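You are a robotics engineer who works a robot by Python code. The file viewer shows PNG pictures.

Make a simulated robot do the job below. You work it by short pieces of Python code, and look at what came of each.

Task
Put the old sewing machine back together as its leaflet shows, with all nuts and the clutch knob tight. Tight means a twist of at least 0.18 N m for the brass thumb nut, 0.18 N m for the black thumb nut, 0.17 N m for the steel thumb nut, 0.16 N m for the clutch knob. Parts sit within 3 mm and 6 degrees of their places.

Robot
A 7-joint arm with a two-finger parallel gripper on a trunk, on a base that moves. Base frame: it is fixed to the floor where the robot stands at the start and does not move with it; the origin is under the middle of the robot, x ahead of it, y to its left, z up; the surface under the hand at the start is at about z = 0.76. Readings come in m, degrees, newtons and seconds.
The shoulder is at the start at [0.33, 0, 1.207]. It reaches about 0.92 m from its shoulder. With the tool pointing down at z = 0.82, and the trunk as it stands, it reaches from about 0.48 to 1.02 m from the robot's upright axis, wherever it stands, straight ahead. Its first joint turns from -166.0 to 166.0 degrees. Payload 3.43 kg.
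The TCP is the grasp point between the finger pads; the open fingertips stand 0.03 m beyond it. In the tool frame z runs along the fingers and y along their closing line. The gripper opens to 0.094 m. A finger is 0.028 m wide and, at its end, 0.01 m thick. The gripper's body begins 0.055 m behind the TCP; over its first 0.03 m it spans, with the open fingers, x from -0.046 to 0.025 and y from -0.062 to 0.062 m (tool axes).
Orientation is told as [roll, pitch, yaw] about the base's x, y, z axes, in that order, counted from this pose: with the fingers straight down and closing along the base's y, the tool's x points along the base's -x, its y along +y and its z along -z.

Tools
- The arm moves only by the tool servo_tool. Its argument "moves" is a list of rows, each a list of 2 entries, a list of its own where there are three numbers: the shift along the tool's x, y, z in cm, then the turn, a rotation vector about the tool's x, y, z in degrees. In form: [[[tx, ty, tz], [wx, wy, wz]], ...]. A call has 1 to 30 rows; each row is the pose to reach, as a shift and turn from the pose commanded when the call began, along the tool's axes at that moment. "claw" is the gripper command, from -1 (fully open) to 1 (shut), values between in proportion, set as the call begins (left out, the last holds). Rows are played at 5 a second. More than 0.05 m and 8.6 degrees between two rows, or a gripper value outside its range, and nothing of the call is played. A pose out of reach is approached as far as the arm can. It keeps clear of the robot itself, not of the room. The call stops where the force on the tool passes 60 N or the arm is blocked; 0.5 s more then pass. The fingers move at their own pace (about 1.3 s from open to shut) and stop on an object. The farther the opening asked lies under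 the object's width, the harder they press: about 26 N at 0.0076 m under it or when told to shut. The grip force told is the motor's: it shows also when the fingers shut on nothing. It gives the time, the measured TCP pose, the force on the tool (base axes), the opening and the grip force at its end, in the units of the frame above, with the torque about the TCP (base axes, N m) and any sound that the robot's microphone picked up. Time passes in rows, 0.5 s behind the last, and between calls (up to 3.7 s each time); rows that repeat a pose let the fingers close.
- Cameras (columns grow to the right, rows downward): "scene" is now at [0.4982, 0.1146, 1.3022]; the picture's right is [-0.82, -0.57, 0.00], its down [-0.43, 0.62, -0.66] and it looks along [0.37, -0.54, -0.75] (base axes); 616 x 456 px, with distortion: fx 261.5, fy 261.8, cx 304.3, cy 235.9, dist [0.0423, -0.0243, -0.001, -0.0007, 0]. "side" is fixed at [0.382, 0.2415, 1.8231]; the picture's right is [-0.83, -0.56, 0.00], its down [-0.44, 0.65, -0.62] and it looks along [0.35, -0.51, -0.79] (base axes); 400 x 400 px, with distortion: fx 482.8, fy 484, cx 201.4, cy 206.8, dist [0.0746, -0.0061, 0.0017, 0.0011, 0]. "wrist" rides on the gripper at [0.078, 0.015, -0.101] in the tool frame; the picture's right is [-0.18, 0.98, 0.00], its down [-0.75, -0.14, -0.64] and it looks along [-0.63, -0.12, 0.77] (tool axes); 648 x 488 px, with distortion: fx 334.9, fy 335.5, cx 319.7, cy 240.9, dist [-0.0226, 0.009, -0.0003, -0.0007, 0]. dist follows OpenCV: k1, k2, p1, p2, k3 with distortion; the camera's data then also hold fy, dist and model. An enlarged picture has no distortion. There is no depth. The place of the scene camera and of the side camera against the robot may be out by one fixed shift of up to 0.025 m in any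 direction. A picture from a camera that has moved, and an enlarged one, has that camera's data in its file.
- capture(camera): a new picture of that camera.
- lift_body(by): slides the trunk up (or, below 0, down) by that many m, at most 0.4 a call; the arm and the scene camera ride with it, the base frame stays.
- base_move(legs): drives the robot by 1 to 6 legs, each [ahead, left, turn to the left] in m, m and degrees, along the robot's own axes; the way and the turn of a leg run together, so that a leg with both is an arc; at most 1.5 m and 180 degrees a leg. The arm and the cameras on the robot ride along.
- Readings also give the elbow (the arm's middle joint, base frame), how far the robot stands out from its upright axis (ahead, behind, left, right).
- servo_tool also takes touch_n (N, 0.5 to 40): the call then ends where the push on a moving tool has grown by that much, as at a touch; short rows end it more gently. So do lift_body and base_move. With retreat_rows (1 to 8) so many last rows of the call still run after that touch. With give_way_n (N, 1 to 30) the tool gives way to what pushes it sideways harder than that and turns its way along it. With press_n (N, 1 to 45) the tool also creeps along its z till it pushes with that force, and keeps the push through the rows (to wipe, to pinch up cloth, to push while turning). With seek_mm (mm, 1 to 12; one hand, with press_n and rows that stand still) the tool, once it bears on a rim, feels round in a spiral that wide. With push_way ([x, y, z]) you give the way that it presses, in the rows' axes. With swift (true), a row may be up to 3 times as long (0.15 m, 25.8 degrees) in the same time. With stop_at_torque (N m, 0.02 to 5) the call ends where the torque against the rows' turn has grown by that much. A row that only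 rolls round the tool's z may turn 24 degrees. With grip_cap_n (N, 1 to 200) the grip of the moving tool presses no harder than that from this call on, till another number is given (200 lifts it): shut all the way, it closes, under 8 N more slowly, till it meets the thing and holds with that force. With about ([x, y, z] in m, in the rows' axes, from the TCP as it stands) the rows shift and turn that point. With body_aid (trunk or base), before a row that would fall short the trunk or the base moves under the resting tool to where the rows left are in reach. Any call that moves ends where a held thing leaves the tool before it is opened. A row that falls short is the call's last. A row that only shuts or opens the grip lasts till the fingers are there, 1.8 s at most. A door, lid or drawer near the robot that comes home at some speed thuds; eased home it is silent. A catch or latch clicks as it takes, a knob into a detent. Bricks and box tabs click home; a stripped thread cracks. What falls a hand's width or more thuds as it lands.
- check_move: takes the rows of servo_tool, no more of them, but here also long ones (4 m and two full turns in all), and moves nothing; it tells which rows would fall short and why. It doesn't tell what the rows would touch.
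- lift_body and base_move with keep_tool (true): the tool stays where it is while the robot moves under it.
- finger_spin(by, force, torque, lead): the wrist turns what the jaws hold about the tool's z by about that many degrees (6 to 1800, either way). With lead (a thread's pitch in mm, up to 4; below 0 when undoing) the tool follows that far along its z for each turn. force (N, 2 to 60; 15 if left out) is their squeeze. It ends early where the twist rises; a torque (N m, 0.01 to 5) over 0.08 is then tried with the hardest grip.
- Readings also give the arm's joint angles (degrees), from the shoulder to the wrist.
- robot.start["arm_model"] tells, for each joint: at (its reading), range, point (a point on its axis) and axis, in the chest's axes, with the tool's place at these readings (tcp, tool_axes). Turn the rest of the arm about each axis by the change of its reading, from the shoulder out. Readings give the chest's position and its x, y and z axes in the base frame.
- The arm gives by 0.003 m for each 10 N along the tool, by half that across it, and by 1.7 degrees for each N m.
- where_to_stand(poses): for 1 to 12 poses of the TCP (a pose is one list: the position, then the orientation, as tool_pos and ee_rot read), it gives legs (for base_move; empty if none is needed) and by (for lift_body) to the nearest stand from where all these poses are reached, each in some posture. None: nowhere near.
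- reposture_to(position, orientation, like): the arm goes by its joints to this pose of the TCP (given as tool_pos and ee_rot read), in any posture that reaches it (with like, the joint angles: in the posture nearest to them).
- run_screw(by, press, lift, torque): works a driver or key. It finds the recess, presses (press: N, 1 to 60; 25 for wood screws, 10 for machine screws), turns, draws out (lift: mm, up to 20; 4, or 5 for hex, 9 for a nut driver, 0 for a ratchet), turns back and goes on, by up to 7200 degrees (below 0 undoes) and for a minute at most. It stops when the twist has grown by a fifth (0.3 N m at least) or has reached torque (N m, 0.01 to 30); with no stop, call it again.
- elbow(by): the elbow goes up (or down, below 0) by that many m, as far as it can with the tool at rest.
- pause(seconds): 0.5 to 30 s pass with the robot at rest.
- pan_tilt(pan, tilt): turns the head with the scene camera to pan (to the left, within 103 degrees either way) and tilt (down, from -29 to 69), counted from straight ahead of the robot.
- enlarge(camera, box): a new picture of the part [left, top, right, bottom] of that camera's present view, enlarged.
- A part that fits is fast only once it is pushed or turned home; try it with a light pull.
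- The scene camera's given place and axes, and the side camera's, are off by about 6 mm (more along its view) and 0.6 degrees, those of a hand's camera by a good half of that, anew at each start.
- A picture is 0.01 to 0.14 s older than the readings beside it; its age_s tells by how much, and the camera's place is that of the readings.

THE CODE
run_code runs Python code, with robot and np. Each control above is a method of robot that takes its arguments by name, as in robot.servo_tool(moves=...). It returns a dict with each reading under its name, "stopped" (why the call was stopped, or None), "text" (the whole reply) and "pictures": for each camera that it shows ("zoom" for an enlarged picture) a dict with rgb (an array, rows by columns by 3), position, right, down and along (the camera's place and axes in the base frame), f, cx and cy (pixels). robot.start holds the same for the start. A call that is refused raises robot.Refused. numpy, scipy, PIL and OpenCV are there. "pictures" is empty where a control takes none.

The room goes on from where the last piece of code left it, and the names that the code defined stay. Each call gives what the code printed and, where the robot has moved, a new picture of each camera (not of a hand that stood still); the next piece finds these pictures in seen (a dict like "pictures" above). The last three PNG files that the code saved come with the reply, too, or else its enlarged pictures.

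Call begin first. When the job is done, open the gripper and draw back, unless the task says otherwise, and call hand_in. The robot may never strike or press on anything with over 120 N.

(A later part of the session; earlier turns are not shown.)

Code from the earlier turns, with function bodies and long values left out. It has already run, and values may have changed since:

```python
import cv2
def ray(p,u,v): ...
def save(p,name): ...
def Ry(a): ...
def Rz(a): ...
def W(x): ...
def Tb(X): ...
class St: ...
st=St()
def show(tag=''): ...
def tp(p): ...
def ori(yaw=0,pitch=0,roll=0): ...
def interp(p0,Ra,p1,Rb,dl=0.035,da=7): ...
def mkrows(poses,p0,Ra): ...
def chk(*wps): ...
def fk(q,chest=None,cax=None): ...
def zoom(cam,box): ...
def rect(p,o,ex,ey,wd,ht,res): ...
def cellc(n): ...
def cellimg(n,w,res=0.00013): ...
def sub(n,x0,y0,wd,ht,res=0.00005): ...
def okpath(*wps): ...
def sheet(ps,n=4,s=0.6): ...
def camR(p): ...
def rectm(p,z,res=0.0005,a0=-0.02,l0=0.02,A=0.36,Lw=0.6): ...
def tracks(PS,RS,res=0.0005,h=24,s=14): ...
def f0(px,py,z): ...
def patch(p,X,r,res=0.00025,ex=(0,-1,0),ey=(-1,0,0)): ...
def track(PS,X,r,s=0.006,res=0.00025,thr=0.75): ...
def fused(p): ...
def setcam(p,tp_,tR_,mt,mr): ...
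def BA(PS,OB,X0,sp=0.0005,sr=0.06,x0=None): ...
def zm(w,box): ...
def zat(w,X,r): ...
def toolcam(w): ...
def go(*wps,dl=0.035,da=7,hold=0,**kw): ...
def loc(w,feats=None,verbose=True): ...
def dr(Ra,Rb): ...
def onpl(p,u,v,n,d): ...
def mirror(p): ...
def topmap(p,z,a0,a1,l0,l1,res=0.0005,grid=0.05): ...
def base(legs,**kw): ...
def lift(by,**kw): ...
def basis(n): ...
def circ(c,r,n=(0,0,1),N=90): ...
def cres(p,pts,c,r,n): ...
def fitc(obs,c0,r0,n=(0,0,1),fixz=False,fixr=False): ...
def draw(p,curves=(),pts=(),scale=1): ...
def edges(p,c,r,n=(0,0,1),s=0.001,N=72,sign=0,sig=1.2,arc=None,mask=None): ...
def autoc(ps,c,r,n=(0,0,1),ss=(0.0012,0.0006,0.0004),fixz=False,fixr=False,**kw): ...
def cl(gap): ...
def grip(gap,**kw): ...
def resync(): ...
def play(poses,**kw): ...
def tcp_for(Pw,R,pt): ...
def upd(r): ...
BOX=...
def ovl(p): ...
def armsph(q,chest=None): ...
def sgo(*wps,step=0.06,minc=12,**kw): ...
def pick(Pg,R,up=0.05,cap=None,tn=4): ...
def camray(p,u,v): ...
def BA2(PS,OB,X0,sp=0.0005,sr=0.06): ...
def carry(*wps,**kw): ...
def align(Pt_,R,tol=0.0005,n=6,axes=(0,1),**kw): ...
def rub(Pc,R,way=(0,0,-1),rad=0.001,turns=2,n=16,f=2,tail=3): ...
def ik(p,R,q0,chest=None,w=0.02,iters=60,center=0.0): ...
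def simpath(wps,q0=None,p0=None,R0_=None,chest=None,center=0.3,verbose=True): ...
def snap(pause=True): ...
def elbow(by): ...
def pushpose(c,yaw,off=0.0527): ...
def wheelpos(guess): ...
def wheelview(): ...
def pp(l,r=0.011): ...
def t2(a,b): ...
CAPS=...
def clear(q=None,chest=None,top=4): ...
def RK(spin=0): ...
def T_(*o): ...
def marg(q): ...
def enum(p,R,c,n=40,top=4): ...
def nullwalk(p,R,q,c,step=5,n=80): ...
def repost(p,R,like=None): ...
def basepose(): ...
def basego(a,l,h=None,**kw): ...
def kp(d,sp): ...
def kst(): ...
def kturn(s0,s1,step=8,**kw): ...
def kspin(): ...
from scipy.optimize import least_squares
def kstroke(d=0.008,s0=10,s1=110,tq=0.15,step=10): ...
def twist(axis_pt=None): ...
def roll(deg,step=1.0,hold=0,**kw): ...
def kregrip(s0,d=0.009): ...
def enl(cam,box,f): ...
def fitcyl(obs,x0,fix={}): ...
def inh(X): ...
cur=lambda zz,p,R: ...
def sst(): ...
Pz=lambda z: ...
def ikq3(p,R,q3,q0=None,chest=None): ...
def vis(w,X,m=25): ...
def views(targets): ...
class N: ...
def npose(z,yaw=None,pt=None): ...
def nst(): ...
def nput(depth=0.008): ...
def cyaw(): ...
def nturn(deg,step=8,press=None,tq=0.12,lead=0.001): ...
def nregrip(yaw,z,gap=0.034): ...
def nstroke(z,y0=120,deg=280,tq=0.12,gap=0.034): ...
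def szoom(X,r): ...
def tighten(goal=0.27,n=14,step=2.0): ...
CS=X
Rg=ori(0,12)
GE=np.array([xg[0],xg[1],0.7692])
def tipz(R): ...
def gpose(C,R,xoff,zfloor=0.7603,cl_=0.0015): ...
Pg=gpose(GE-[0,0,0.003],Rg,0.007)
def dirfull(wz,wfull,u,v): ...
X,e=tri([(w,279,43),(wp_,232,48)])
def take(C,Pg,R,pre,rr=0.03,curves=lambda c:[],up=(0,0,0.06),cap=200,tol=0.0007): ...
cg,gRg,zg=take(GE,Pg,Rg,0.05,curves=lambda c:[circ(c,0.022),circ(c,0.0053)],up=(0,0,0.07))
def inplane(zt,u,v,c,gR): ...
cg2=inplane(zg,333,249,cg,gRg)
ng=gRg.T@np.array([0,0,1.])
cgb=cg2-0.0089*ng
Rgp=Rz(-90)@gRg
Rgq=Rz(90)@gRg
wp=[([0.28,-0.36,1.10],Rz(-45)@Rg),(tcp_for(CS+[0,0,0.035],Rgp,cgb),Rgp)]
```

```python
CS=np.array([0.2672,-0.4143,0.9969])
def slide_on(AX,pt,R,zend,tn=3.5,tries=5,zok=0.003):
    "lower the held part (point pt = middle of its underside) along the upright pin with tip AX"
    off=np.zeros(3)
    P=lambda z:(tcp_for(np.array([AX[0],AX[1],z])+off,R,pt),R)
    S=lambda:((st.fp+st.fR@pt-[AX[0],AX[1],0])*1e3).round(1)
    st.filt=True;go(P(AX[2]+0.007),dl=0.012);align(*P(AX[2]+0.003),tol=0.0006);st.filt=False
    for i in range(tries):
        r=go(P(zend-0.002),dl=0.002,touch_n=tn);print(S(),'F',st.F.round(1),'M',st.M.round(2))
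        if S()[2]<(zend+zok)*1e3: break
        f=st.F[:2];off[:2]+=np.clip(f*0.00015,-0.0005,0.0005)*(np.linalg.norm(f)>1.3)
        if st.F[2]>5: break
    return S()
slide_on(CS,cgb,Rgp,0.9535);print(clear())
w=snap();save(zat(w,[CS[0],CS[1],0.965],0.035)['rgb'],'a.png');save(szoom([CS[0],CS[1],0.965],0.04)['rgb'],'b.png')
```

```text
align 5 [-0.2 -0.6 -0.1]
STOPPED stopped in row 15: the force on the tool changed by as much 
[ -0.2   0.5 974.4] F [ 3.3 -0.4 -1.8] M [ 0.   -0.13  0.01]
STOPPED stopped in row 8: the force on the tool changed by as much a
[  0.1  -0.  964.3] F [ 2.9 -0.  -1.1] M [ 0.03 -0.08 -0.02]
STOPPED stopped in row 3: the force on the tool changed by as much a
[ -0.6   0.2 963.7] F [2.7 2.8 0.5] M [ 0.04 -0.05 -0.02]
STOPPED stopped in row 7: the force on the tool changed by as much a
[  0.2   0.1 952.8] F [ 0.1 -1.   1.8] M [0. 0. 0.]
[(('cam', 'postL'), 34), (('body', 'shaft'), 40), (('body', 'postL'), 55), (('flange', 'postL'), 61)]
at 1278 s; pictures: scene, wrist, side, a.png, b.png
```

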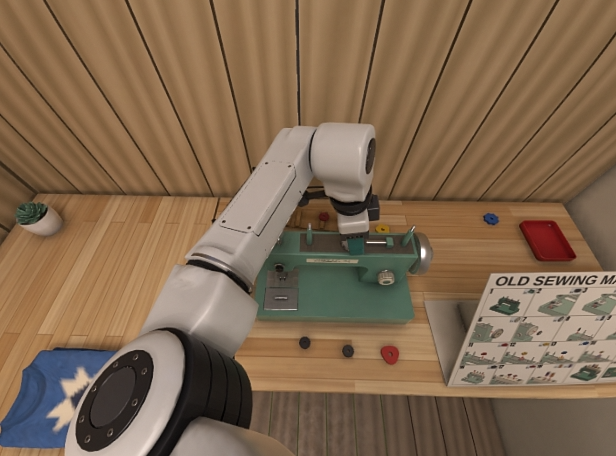

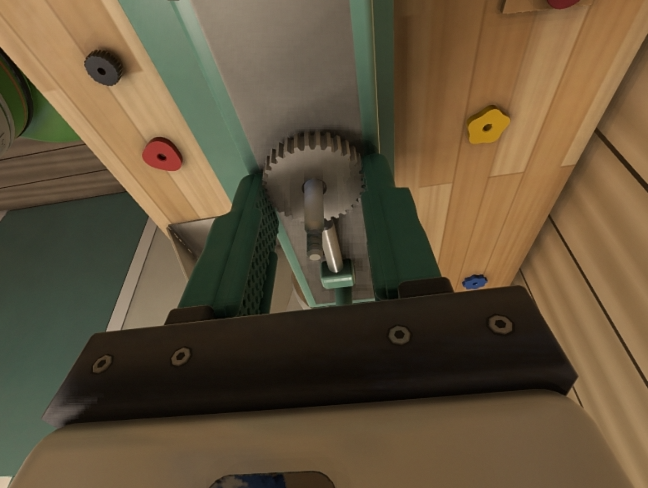

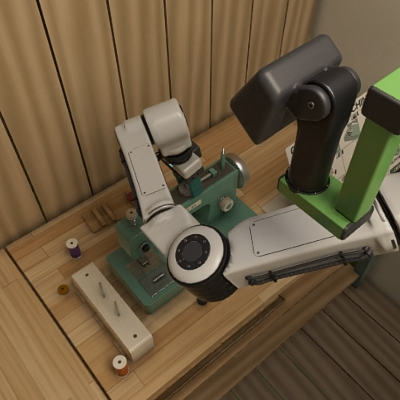

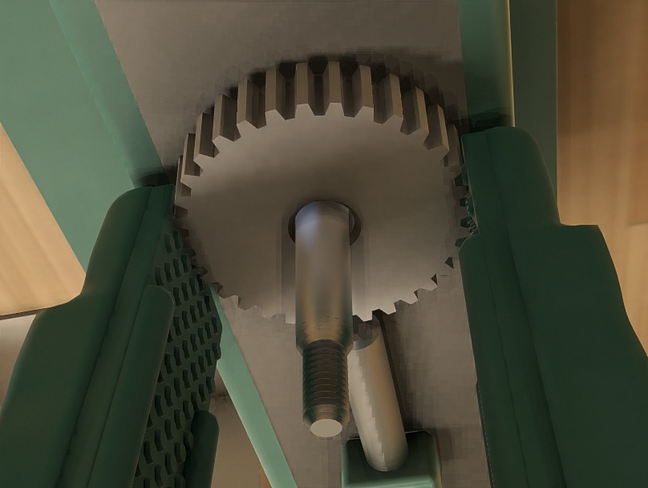

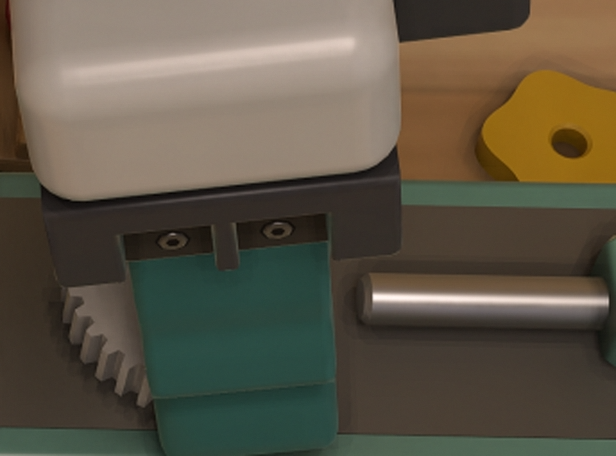

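```python
def letgo(gap,up=0.08):
    grip(gap);st.filt=True;st.k=1
    go((st.cp+[0,0,0.015],None),dl=0.005);go((st.cp+[0,0,up-0.015],None),dl=0.02)
letgo(0.056,0.085)
w=snap();zG=zat(w,[CS[0],CS[1],0.965],0.035);save(draw(zG,[circ([CS[0],CS[1],0.9618],0.022)]),'a.png')
RC=np.array([0.082,-0.516,0.767]);RZ=[]
wp=[([0.16,-0.45,1.09],ori(-45,0)),([0.075,-0.48,1.0],ori(-20,0)),([0.075,-0.50,0.88],ori(0,0)),([0.082,-0.516,0.793],ori(0,0)),([0.082,-0.516,0.793],ori(-60,0))]
simpath(wp)
```

```text
[ 0.16 -0.45  1.09] [-63.  84.  95. 115. -82. -88.  -6.] err 0.0 [(('body', 'postR'), 153), (('body', 'shaft'), 164), (('body', 'postL'), 170)]
[ 0.075 -0.48   1.   ] [-66.  78. 109. 126. -68. -82. -44.] err 0.0 [(('body', 'leaf'), 131), (('flange', 'leaf'), 150), (('body', 'postR'), 151)]
[ 0.075 -0.5    0.88 ] [-66.  63. 118. 115. -53. -79. -59.] err 0.0 [(('body', 'leaf'), 68), (('flange', 'leaf'), 93), (('body', 'wheel'), 103)]
[ 0.082 -0.516  0.793] [-65.  53. 121. 101. -46. -74. -53.] err 0.0 [(('body', 'leaf'), 32), (('body', 'bed'), 50), (('fore', 'arm'), 55)]
[ 0.082 -0.516  0.793] [-61.  57. 123. 101. -48. -70.   3.] err 0.0 [(('body', 'bed'), 48), (('body', 'leaf'), 49), (('fore', 'arm'), 53)]
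at 1281 s; pictures: scene, wrist, side, a.png
```

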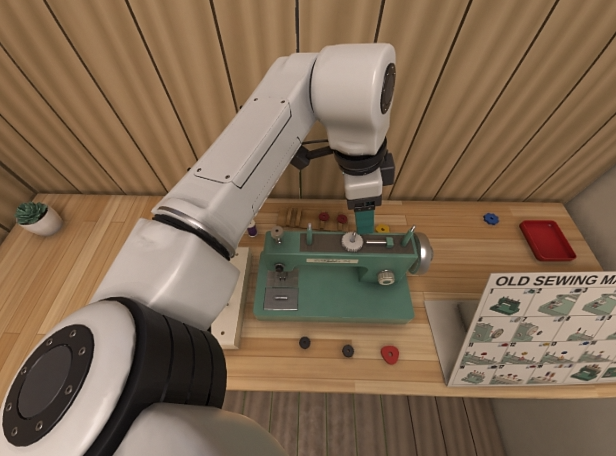

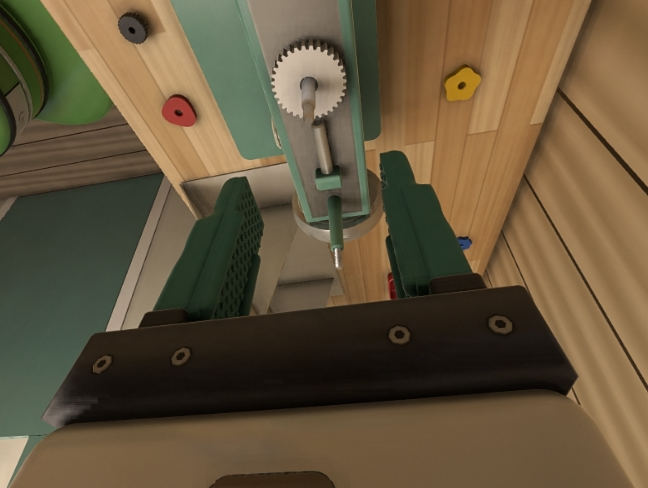

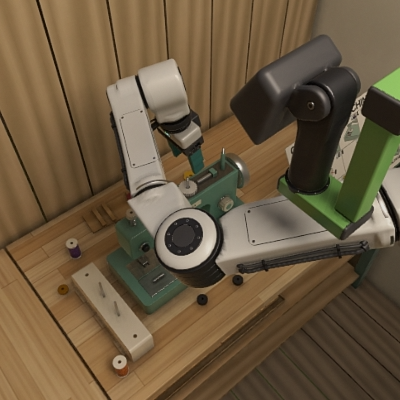

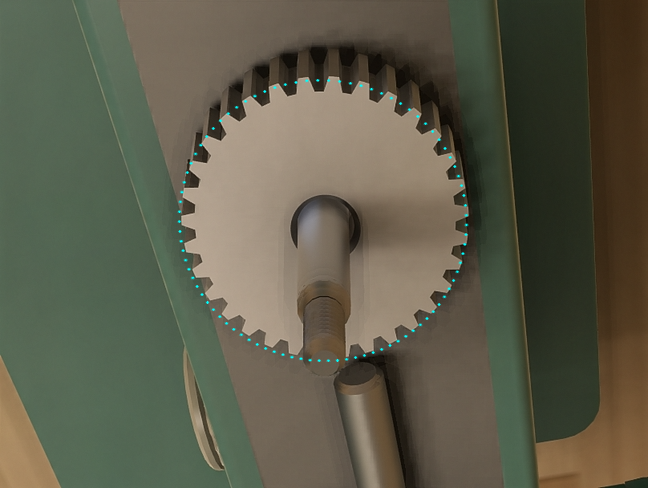

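```python
CAPS['stack']=(np.array([CS[0],CS[1],0.93]),np.array([CS[0],CS[1],0.945]),0.024)
carry(([0.16,-0.45,1.09],ori(-60,0)),([0.075,-0.47,1.0],ori(-70,0)),minc=30)
for P,yaw in (([0.075,-0.49,0.88],-80),([0.085,-0.51,0.86],-10)):
    if not carry((P,ori(yaw,0)),minc=30): break
    w=snap();RZ.append(zat(w,RC,0.03))
show();save(np.hstack([z['rgb'] for z in RZ]),'a.png')
save(np.hstack([topmap(z,0.7673,0.05,0.115,-0.55,-0.485,res=0.00012,grid=0.01) for z in RZ]),'b.png')
```

```text
[(('body', 'leaf'), 137), (('body', 'postR'), 151), (('body', 'arm'), 156), (('body', 'shaft'), 156)]
[(('body', 'leaf'), 85), (('body', 'arm'), 98), (('body', 'wheel'), 98), (('flange', 'leaf'), 100)]
[(('body', 'leaf'), 52), (('flange', 'leaf'), 74), (('body', 'wheel'), 88), (('flange', 'wheel'), 94)]
 p [ 0.0851 -0.511   0.8603] e [ -0.2   0.2 -10.3] F [ 0.5  0.2 -0.3] M [0.02 0.04 0.01] gap 0.0564 grip 0.1 q [-78.4, 41.7, 109.6, 112.4, -39.2, -94.5, -30.0] stop: None
at 1292 s; pictures: scene, wrist, side, a.png, b.png
```

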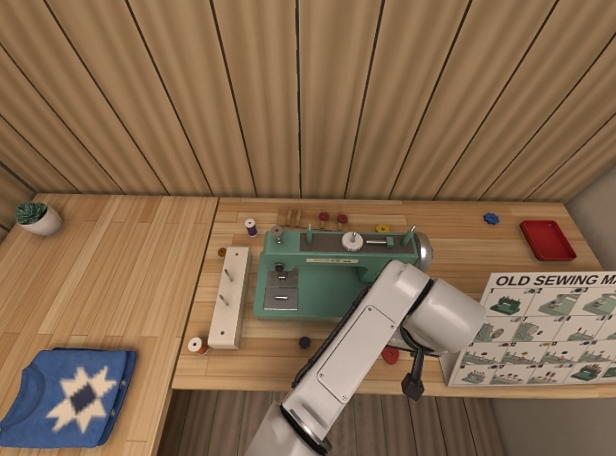

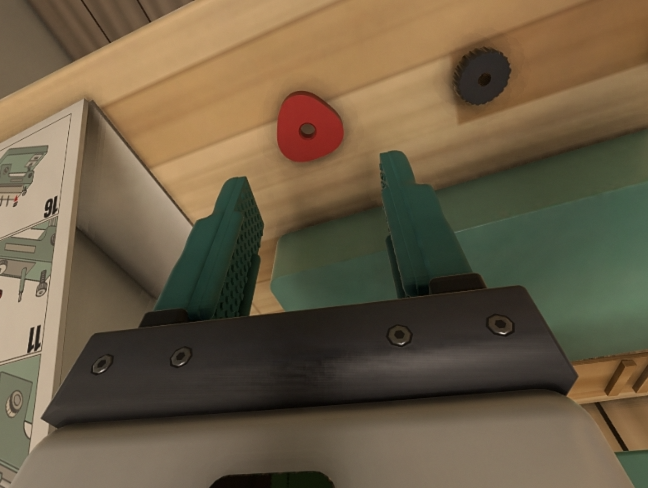

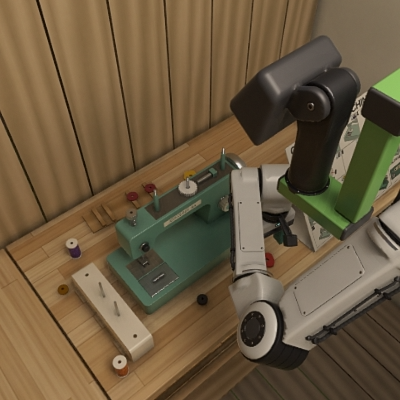

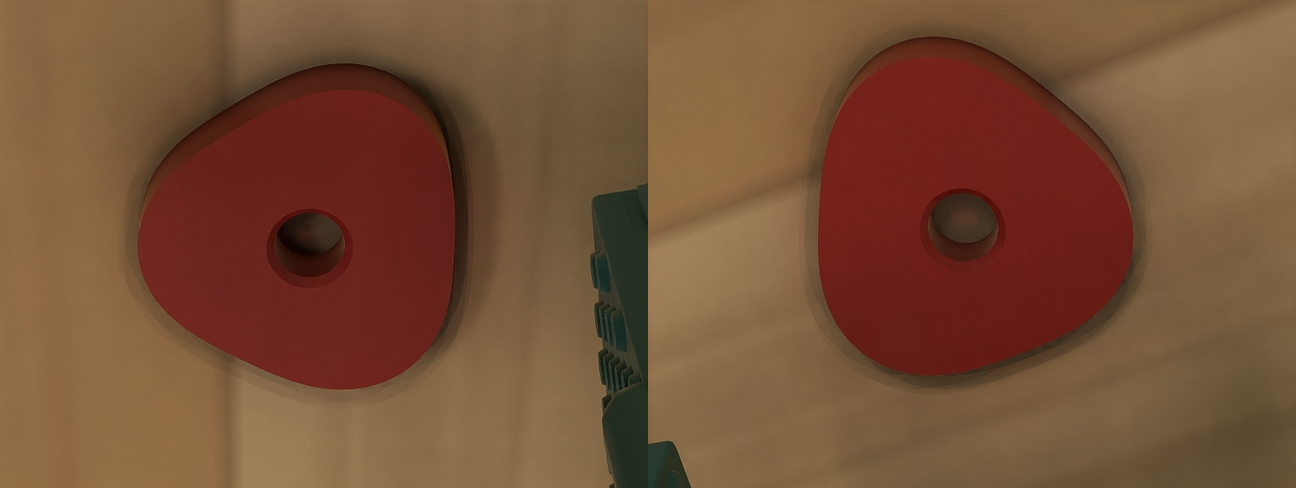

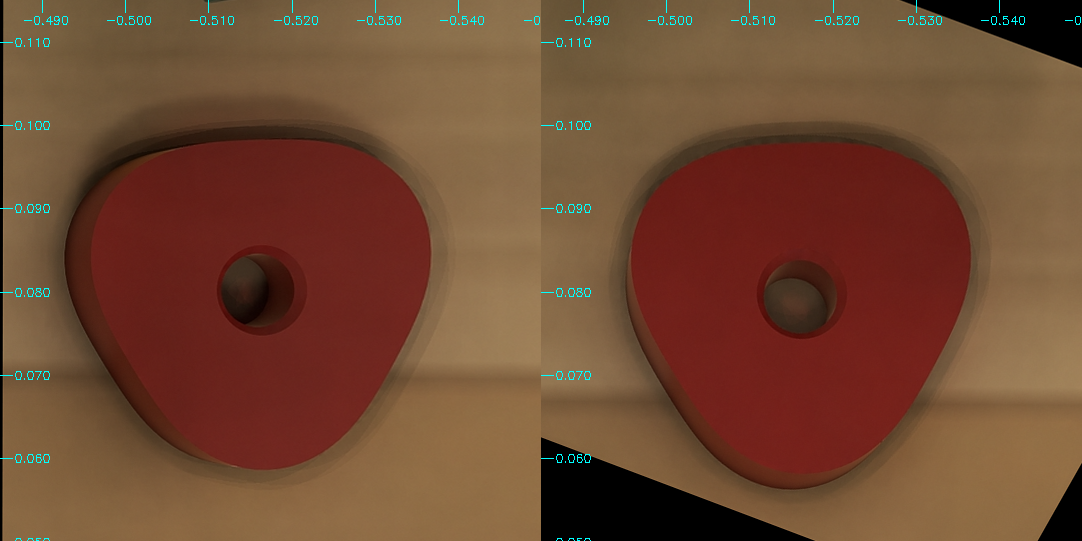

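```python
def camfit(z,C,col,nl,res=0.0001,h=0.028):
    "outline of the coloured top face on the plane z=C[2]; returns hole-free centre, r0, r1, lobe angle"
    im=topmap(z,C[2],C[0]-h,C[0]+h,C[1]-h,C[1]+h,res=res,grid=0).astype(np.float32)
    m=col(im).astype(np.uint8);m=cv2.morphologyEx(m,cv2.MORPH_OPEN,np.ones((5,5),np.uint8))
    cs_,_=cv2.findContours(m,cv2.RETR_EXTERNAL,cv2.CHAIN_APPROX_NONE);c=max(cs_,key=cv2.contourArea)[:,0,:].astype(float)
    P=np.c_[C[0]+h-(c[:,1])*res,C[1]+h-(c[:,0])*res]
    v=z['position'][:2]-C[:2];v/=np.linalg.norm(v)
    def resid(x,P):
        d=P-x[:2];th=np.arctan2(d[:,1],d[:,0]);return (np.hypot(*d.T)-x[2]-x[3]*np.cos(nl*th)-x[4]*np.sin(nl*th))*1e3
    T=np.roll(P,-8,0)-np.roll(P,8,0);Nn=np.c_[T[:,1],-T[:,0]];Nn/=np.linalg.norm(Nn,axis=1)[:,None]
    if np.mean(np.sum(Nn*(P-C[:2]),1))<0: Nn=-Nn
    return P[Nn@v<-0.05],resid
def camsolve(zs,C,col,nl):
    Ps=[camfit(z,C,col,nl) for z in zs];resid=Ps[0][1];P=np.vstack([p[0] for p in Ps])
    s=least_squares(resid,[C[0],C[1],0.02,0.001,0],args=(P,),x_scale=1e-3,loss='soft_l1',f_scale=0.3);x=s.x
    ang=np.degrees(np.arctan2(x[4],x[3]))/nl
    print('centre',x[:2].round(4),'r0',round(x[2],4),'r1',round(np.hypot(x[3],x[4]),4),'lobe',round(ang,1),'rms',np.sqrt(np.mean(resid(x,P)**2)).round(2))
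    return np.array([x[0],x[1],C[2]]),x[2],np.hypot(x[3],x[4]),ang
def camcurve(C,r0,r1,ang,nl):
    t=np.linspace(0,2*np.pi,140);r=r0+r1*np.cos(nl*(t-np.radians(ang)));return np.array(C)+np.c_[r*np.cos(t),r*np.sin(t),0*t]
red=lambda im:(im[...,0]>2.3*im[...,1])&(im[...,0]>60)
RCf=camsolve(RZ,np.array([0.080,-0.5164,0.7673]),red,3)
save(np.hstack([draw(z,[camcurve(*RCf,3),circ(RCf[0],0.0053)]) for z in RZ]),'a.png')
```

```text
centre [ 0.0801 -0.5164] r0 0.0196 r1 0.0018 lobe -58.4 rms 0.22
at 1292 s; pictures: a.png
```

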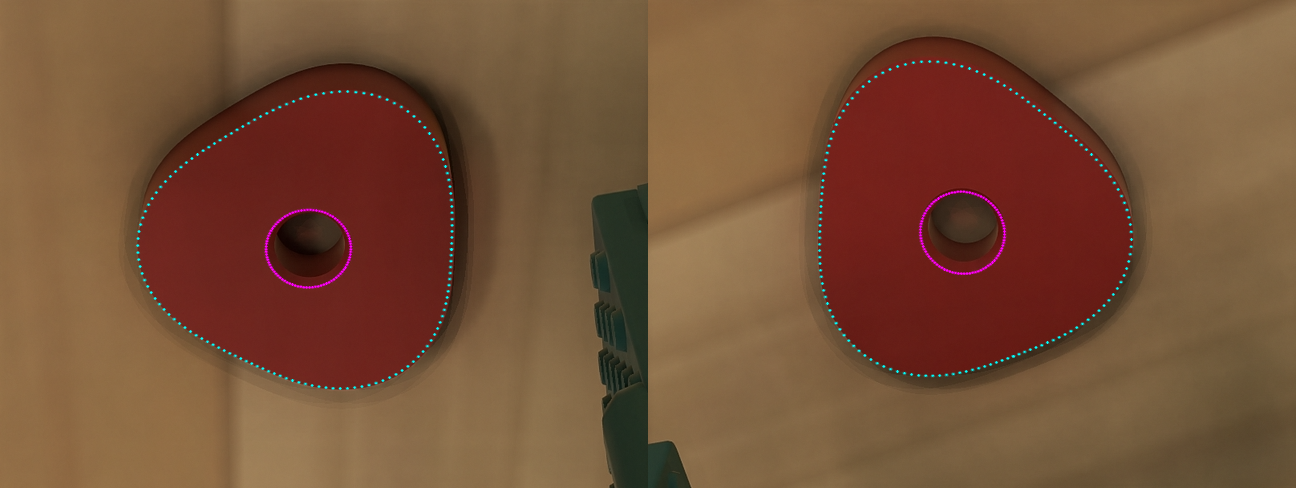

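```python
elbow(0.07)
RC=RCf[0];Rr=ori(RCf[3],0)
Pg=gpose(RC,Rr,-0.003,cl_=0.0018);print(Pg)
grip(0.058)
if sgo((Pg+[0,0,0.03],Rr),minc=25):
    cr,gRr,zr=take(RC,Pg,Rr,0.047,curves=lambda c:[camcurve(c,*RCf[1:],3),circ(c,0.0053)],up=(0,0,0.06))
```

```text
elbow [-0.0666 -0.2266  1.1405] [-66.1  57.2 116.  110.4 -50.1 -81.  -44.7] None [ 0.3 -0.7 -0.3]
[ 0.0783 -0.5139  0.7921]
[(('body', 'leaf'), 52), (('flange', 'leaf'), 64), (('fore', 'arm'), 68), (('fore', 'wheel'), 73)]
align 1 [-0.3 -0.5 -0.5]
at [-0.7 -0.6 -0.2] [ 0.1 -0.2  0. ] [(('body', 'bed'), 50), (('body', 'leaf'), 51)]
grip p [ 0.0789 -0.5146  0.7918] e [  0.   -0.1 -58.2] F [ 0.3 -0.6  1.3] M [ 0.01 -0.02 -0.03] gap 0.0397 grip 25.7 q [-56.7, 61.6, 126.8, 101.1, -51.0, -64.7, -4.3] stop: None 
up p [ 0.0779 -0.5149  0.8644] e [  0.   -0.1 -58.2] F [0.1 0.3 1.1] M [ 0.   -0.01  0.  ] gap 0.0397 grip 26.0 q [-58.1, 67.5, 122.2, 111.9, -55.3, -71.5, -7.3] stop: None 
in hand [-0.0028  0.0006  0.0248]
at 1305 s; pictures: scene, wrist, side, a.png
```

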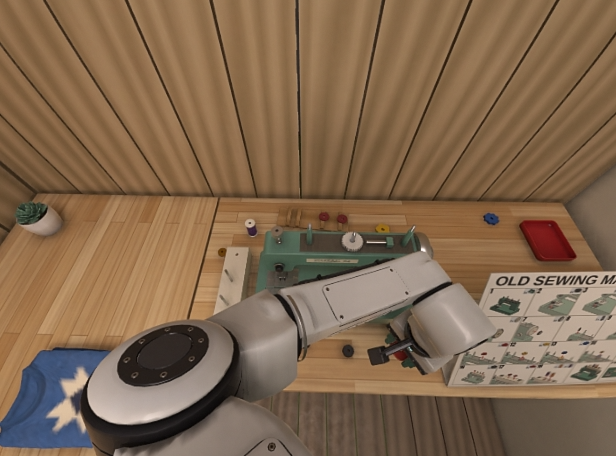

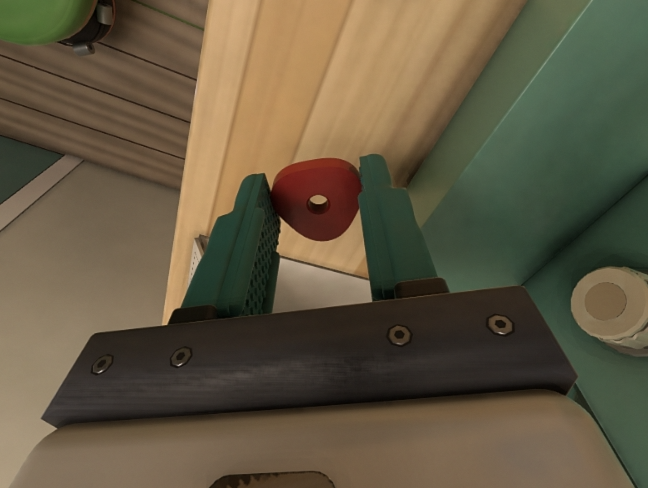

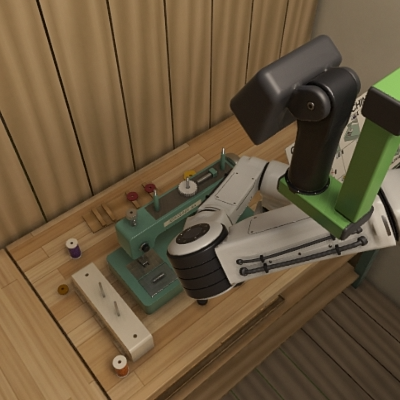

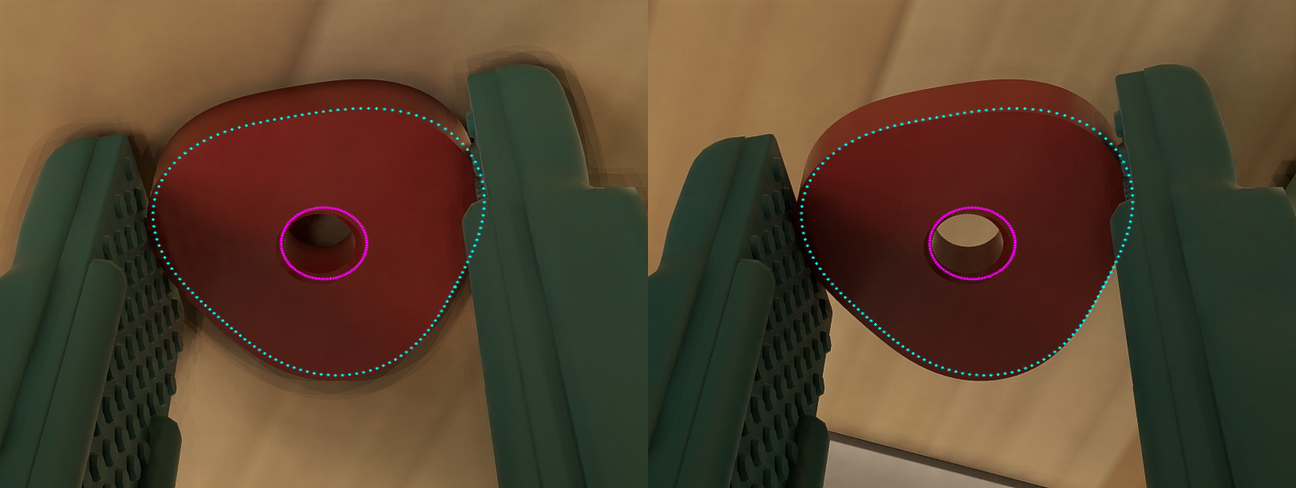

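```python
c2=inplane(zr,319,247,cr,gRr);crb=c2-0.007*(gRr.T@np.array([0,0,1.]));print(c2,crb)
Rp=Rz(-90.4-RCf[3])@gRr
if carry(([0.08,-0.49,1.08],Rr),([0.2,-0.44,1.09],Rp),(tcp_for(CS+[0,0,0.03],Rp,crb),Rp),minc=30):
    w=snap();z=zat(w,CS-[0,0,0.015],0.035);i1=draw(z,[circ(CS,0.002),circ([CS[0],CS[1],0.961],0.022)])
    slide_on(CS,crb,Rp,0.9612);print(clear())
    w=snap();save(np.hstack([i1,zat(w,[CS[0],CS[1],0.97],0.035)['rgb']]),'a.png')
```

```text
[-0.0031 -0.0001  0.0248] [-0.0031 -0.0001  0.0318]
[(('body', 'shaft'), 115), (('body', 'postR'), 117), (('body', 'postL'), 120), (('cam', 'postL'), 127)]
align 3 [0.4 0.2 0.2]
STOPPED stopped in row 13: the force on the tool changed by as much 
[  0.    0.4 978.2] F [-0.8 -3.6 -1.5] M [-0.09 -0.02  0.02]
STOPPED stopped in row 10: the force on the tool changed by as much 
[  0.5   0.3 960.7] F [-2.1  0.2  1.3] M [-0.09  0.03 -0.01]
[(('body', 'shaft'), 48), (('cam', 'postL'), 60), (('body', 'postR'), 70), (('body', 'postL'), 71)]
at 1320 s; pictures: scene, wrist, side, a.png
```

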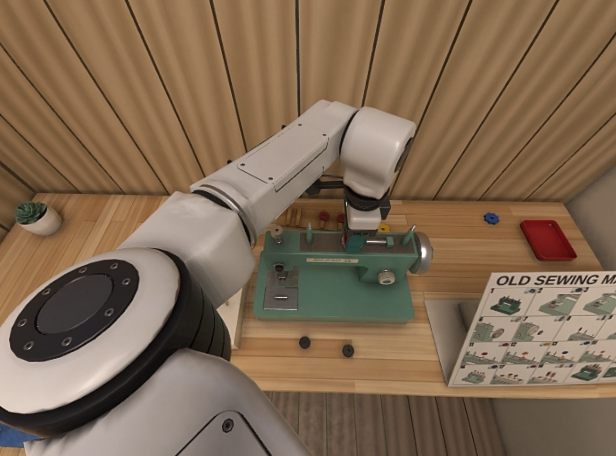

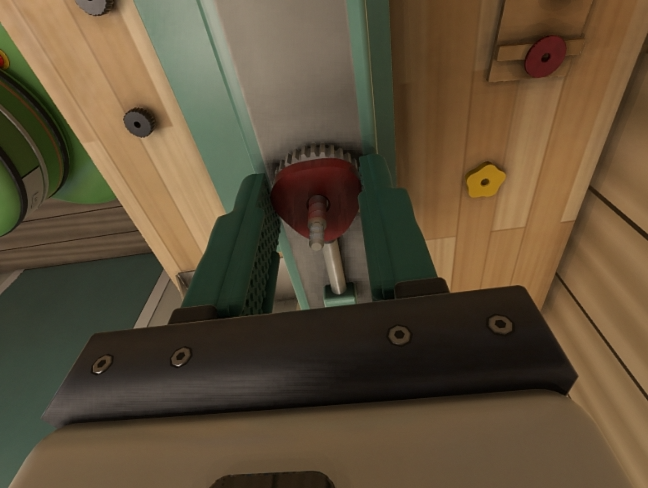

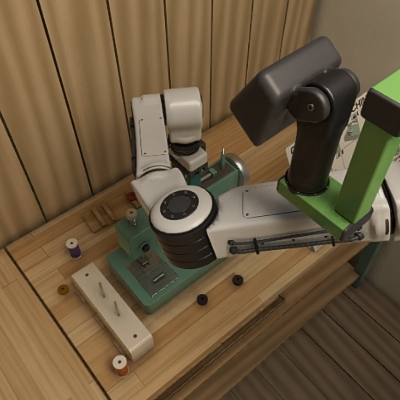

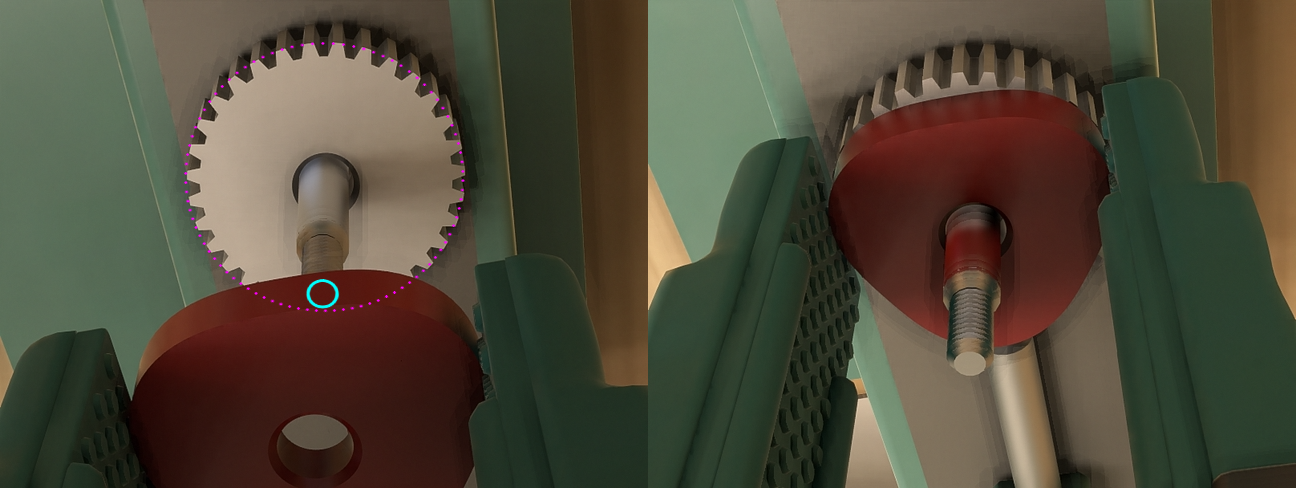

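```python
letgo(0.054,0.07)
w=snap();z=zat(w,[CS[0],CS[1],0.968],0.032);save(topmap(z,0.968,CS[0]-0.03,CS[0]+0.03,CS[1]-0.035,CS[1]+0.03,res=0.00012,grid=0.01),'a.png')
camsolve([z],np.array([CS[0],CS[1],0.968]),red,3)
carry(([0.22,-0.45,1.11],ori(-40,8)),minc=30)
basego(-0.40,-0.56,0);show();print(clear())
YC=np.array([0.426,-0.549,0.767])
for lean in (5,12,18):
  for yaw in (-36,0,36):
    R=ori(yaw,lean);q,c=ikq3(tcp_for(YC,R,[0.005,0,0.025]),R,130,[-40,63,111,60,-74,-50,-30-yaw])
    print(lean,yaw,q.round(0),round(c,3),clear(q,top=3))
```

```text
centre [ 0.2668 -0.4149] r0 0.0198 r1 0.0018 lobe 29.0 rms 0.1
[(('body', 'postR'), 158), (('body', 'shaft'), 167), (('body', 'postL'), 168), (('body', 'leaf'), 189)]
chest [-0.0697 -0.5597  1.3559] [0.1352, -0.3329, -14.5] None
axis (array([-0.3991, -0.5623]), 0.5999999999999996)
 p [ 0.3694 -0.5183  1.1091] e [ -0.   -8.4 -39.9] F [0.1 0.7 0.2] M [-0.05 -0.   -0.03] gap 0.0537 grip 0.1 q [-62.4, 78.0, 86.8, 107.6, -79.0, -88.3, -3.6] stop: None 
[(('fore', 'wall'), 109), (('wrist', 'wall'), 114), (('body', 'wall'), 144), (('body', 'postR'), 155)]
5 -36 [-35.  72. 130.  63. -91. -42.   2.] 0.0 [(('cam', 'arm'), 26), (('wrist', 'wheel'), 50), (('fore', 'wall'), 52)]
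5 0 [-34.  73. 130.  64. -86. -43. -39.] 0.0 [(('cam', 'wheel'), -2), (('cam', 'arm'), 1), (('wrist', 'wheel'), 46)]
5 36 [-32.  73. 130.  63. -85. -46. -77.] 0.0 [(('cam', 'wheel'), 5), (('cam', 'arm'), 33), (('fore', 'wall'), 45)]
12 -36 [-39.  72. 130.  68. -86. -35.  -0.] 0.0 [(('cam', 'arm'), 14), (('wrist', 'wheel'), 30), (('flange', 'wheel'), 41)]
12 0 [-36.  74. 130.  70. -73. -39. -51.] 0.0 [(('cam', 'arm'), -14), (('cam', 'wheel'), -8), (('wrist', 'wheel'), 17)]
12 36 [-31.  74. 130.  69. -71. -46. -91.] 0.0 [(('cam', 'wheel'), 2), (('wrist', 'wheel'), 24), (('cam', 'arm'), 34)]
18 -36 [-43.  71. 130.  71. -81. -29.  -2.] 0.0 [(('cam', 'arm'), 4), (('wrist', 'wheel'), 16), (('wrist', 'arm'), 22)]
18 0 [-37.  74. 130.  76. -59. -38. -63.] 0.0 [(('cam', 'arm'), -26), (('cam', 'wheel'), -8), (('wrist', 'wheel'), -7)]
18 36 [ -31.   74.  130.   73.  -60.  -49. -102.] 0.0 [(('wrist', 'wheel'), 5), (('cam', 'wheel'), 5), (('flange', 'wheel'), 19)]
at 1329 s; pictures: scene, wrist, side, a.png
```

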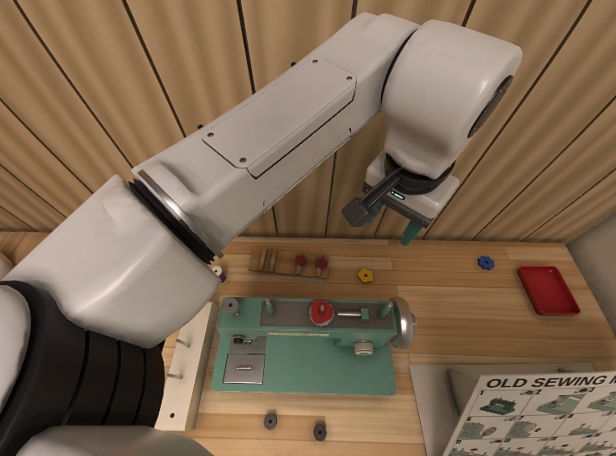

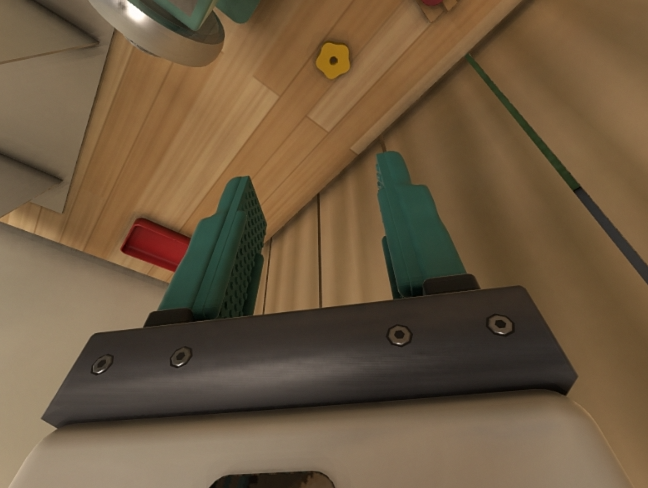

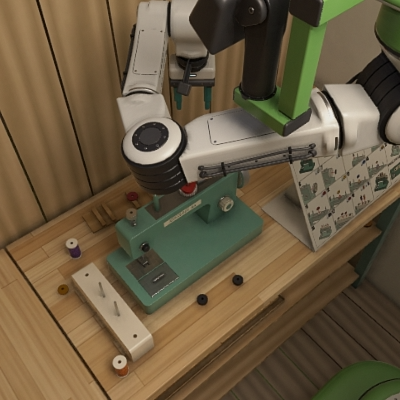

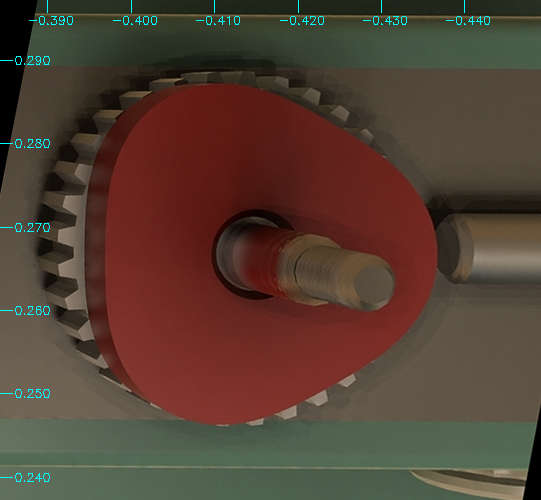

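```python
for yaw in (-50,-90,-130):
  for q3 in (115,130,140):
    R=ori(yaw,0);q,c=ikq3(tcp_for(YC,R,[0.0,0,0.025]),R,q3,[-40,63,111,60,-74,-50,-30-yaw])
    print(yaw,q.round(0),round(c,3),clear(q,top=3))
YZ=[]
carry(([0.40,-0.549,1.05],ori(-70,0)),minc=35)
elbow(0.08)
carry(([0.41,-0.549,0.93],ori(-70,0)),minc=35)
if st.q[2]<122: elbow(0.04)
w=snap();YZ.append(zat(w,YC,0.03))
carry(([0.415,-0.549,0.86],ori(-110,0)),minc=30)
w=snap();YZ.append(zat(w,YC,0.03));show()
save(np.hstack([topmap(z,0.7673,0.395,0.46,-0.582,-0.517,res=0.00012,grid=0.01) for z in YZ]),'b.png')
```

```text
-50 [-38.  65. 115.  60. -77. -57.  19.] 0.0 [(('fore', 'wall'), 43), (('wrist', 'wall'), 46), (('cam', 'arm'), 49)]
-50 [-32.  72. 130.  60. -93. -47.  18.] 0.0 [(('fore', 'wall'), 42), (('wrist', 'wall'), 45), (('cam', 'arm'), 49)]
-50 [ -28.   77.  140.   60. -105.  -40.   19.] 0.0 [(('fore', 'wall'), 43), (('wrist', 'wall'), 46), (('cam', 'arm'), 49)]
-90 [-38.  65. 115.  60. -77. -57.  59.] 0.0 [(('fore', 'wall'), 43), (('wrist', 'wall'), 46), (('body', 'wheel'), 48)]
-90 [-32.  72. 130.  60. -93. -47.  58.] 0.0 [(('fore', 'wall'), 42), (('wrist', 'wall'), 45), (('body', 'wheel'), 48)]
-90 [ -28.   77.  140.   60. -105.  -40.   59.] 0.0 [(('fore', 'wall'), 43), (('wrist', 'wall'), 46), (('body', 'wheel'), 48)]
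-130 [-38.  65. 115.  60. -77. -57.  99.] 0.0 [(('cam', 'wall'), 36), (('fore', 'wall'), 43), (('wrist', 'wall'), 46)]
-130 [-32.  72. 130.  60. -93. -47.  98.] 0.0 [(('cam', 'wall'), 36), (('fore', 'wall'), 42), (('wrist', 'wall'), 45)]
-130 [ -28.   77.  140.   60. -105.  -40.   99.] 0.0 [(('cam', 'wall'), 36), (('fore', 'wall'), 43), (('wrist', 'wall'), 46)]
[(('fore', 'wall'), 54), (('wrist', 'wall'), 59), (('body', 'wall'), 94), (('flange', 'wall'), 110)]
elbow [ 0.1946 -0.2978  1.3177] [-49.8  85.2 100.9  95.2 -84.3 -79.9  24.2] None [-0.9 -0.1  0.6]
[(('fore', 'wall'), 49), (('body', 'wheel'), 50), (('wrist', 'wall'), 53), (('body', 'arm'), 66)]
elbow [ 0.2141 -0.3286  1.2855] [-43.9  81.5 115.8  84.1 -83.3 -63.6  26.8] None [-0.8  0.6  0.1]
[(('body', 'wheel'), 42), (('fore', 'wall'), 44), (('wrist', 'wall'), 48), (('body', 'arm'), 51)]
 p [ 0.4173 -0.5505  0.8607] e [   0.1   -0.1 -110.1] F [ 0.5 -0.1 -0.3] M [ 0.04 -0.01 -0.02] gap 0.0537 grip 0.0 q [-40.3, 75.5, 119.5, 74.3, -82.5, -58.0, 70.7] stop: None
at 1338 s; pictures: scene, wrist, side, b.png
```

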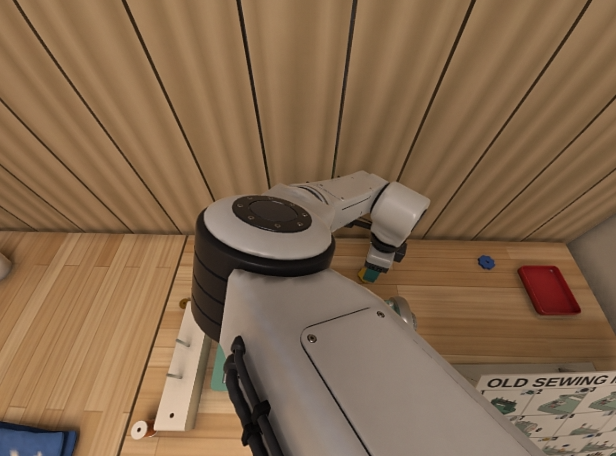

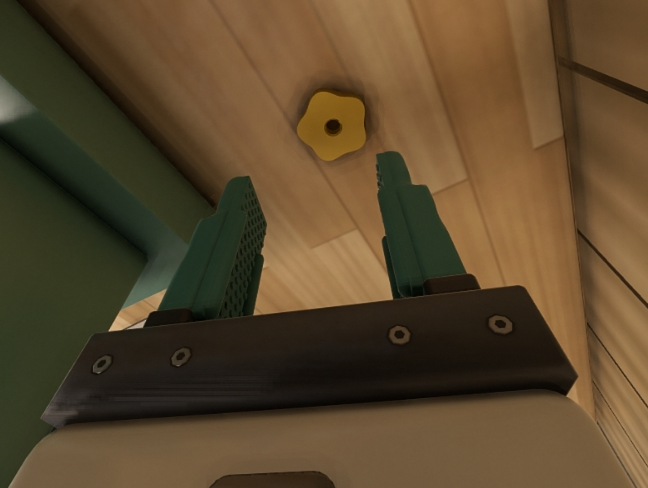

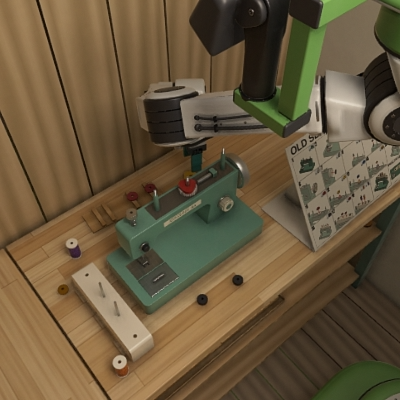

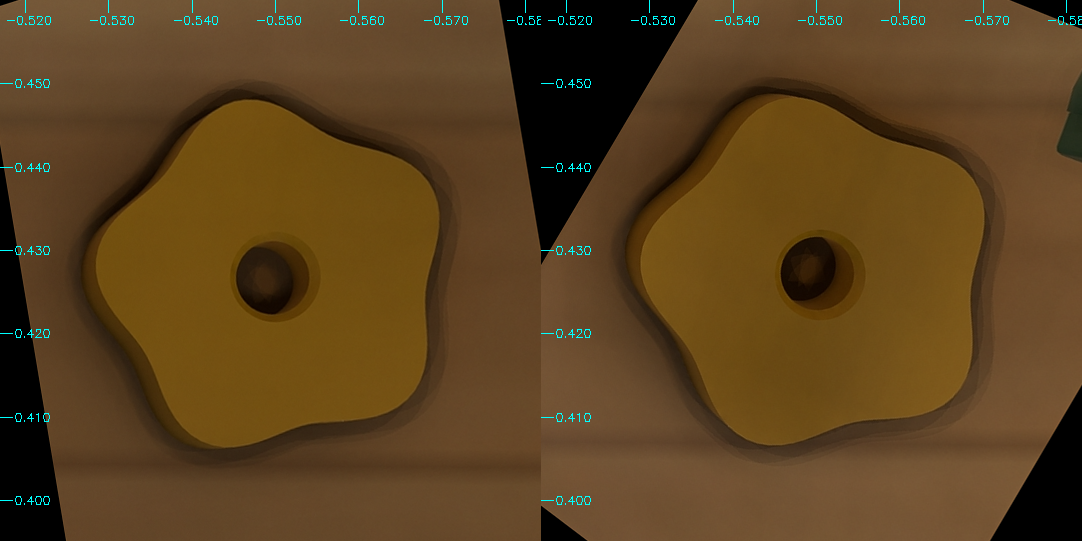

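```python
yel=lambda im:(im[...,2]<0.3*im[...,0])&(im[...,0]>70)&(im[...,1]>0.6*im[...,0])
YCf=camsolve(YZ,np.array([0.427,-0.5502,0.7673]),yel,5)
YC=YCf[0];la=(YCf[3]+60+36)%72-36-60;print(la)
Ry_=ori(la,0);Pg=gpose(YC,Ry_,0.004,cl_=0.0018);print(Pg)
grip(0.058)
if abs(la+60)<6 and sgo((Pg+[0,0,0.04],Ry_),minc=25):
    cy,gRy,zy=take(YC,Pg,Ry_,0.047,curves=lambda c:[camcurve(c,*YCf[1:],5),circ(c,0.0053)],up=(0,0,0.06))
```

```text
centre [ 0.427  -0.5503] r0 0.0197 r1 0.0018 lobe 12.5 rms 0.17
-59.508423103118815
[ 0.4288 -0.5539  0.7921]
[(('fore', 'wall'), 35), (('wrist', 'wall'), 38), (('body', 'wheel'), 56), (('cam', 'arm'), 66)]
align 4 [ 0.   0.3 -0.2]
at [ 0.5 -1.5 -0.8] [ 0.9 -0.7  0.1] [(('fore', 'wall'), 40), (('wrist', 'wall'), 43)]
grip p [ 0.4294 -0.5558  0.7902] e [  0.2   0.1 -59.6] F [-0.6 -0.6  0.9] M [ 0.02 -0.   -0.01] gap 0.039 grip 26.0 q [-35.6, 65.8, 117.4, 59.2, -80.1, -55.3, 27.4] stop: None 
up p [ 0.4279 -0.5546  0.8644] e [  0.2   0.1 -59.6] F [-0.4 -0.6  0.5] M [0.   0.   0.04] gap 0.039 grip 25.3 q [-39.2, 74.4, 117.1, 72.0, -81.7, -60.1, 21.3] stop: None 
in hand [0.005  0.0006 0.0238]
at 1352 s; pictures: scene, wrist, side, a.png
```

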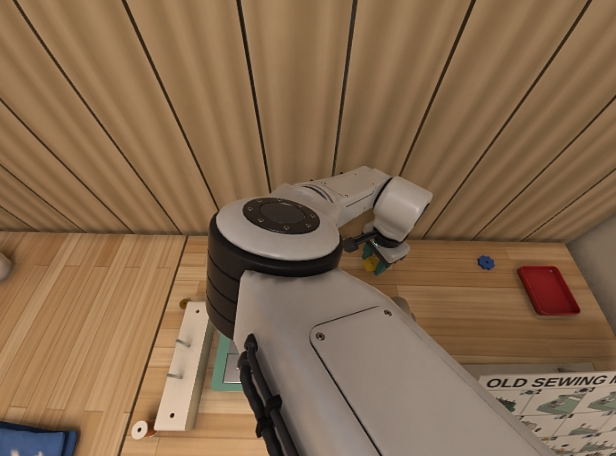

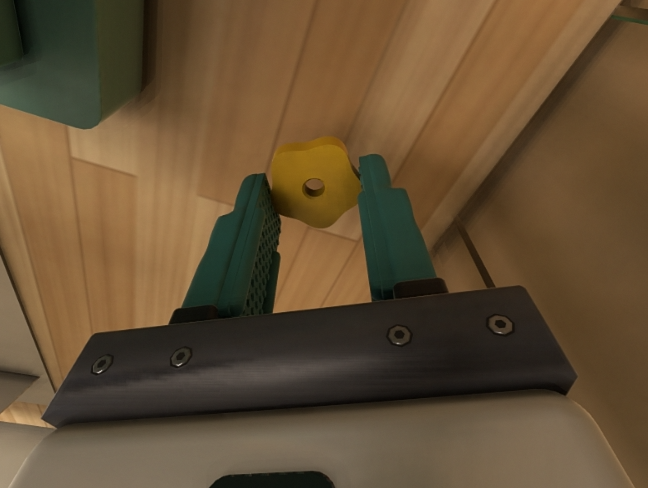

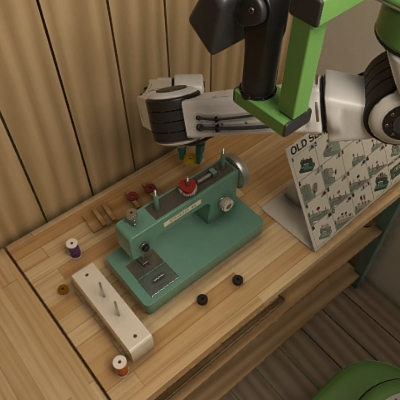

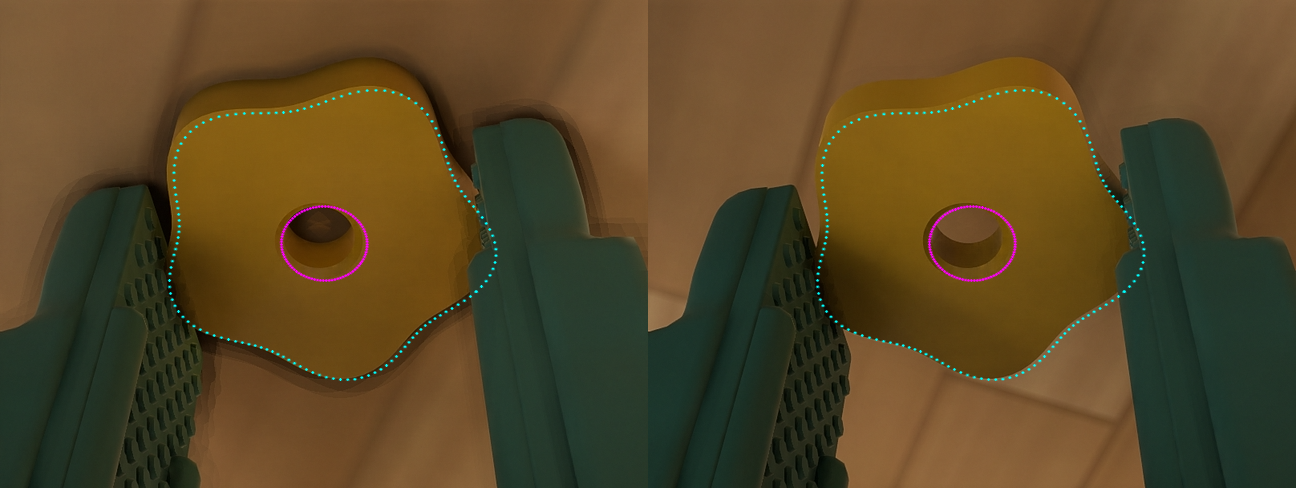

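```python
c2=inplane(zy,318,240,cy,gRy);cyb=c2-0.007*(gRy.T@np.array([0,0,1.]));print(c2,cyb)
Rp=Rz(-90.4-la)@gRy
if carry(([0.41,-0.53,1.08],Ry_),([0.32,-0.45,1.09],Rp),(tcp_for(CS+[0,0,0.03],Rp,cyb),Rp),minc=30):
    w=snap();z=zat(w,CS-[0,0,0.015],0.035);i1=draw(z,[circ(CS,0.002),circ([CS[0],CS[1],0.968],0.0053)])
    slide_on(CS,cyb,Rp,0.968);print(clear())
    w=snap();save(np.hstack([i1,zat(w,[CS[0],CS[1],0.977],0.035)['rgb']]),'a.png')
```

```text
[ 0.0057 -0.      0.0238] [ 0.0057 -0.0001  0.0308]
[(('body', 'postR'), 113), (('body', 'shaft'), 116), (('body', 'postL'), 124), (('cam', 'postL'), 127)]
align 5 [-0.5 -1.3  0.1]
STOPPED stopped in row 16: the force on the tool changed by as much 
[ -0.5   0.2 970.2] F [0.5 0.3 1.5] M [-0.02 -0.01  0.  ]
[(('body', 'shaft'), 56), (('body', 'postR'), 66), (('cam', 'postL'), 69), (('flange', 'shaft'), 82)]
at 1366 s; pictures: scene, wrist, side, a.png
```

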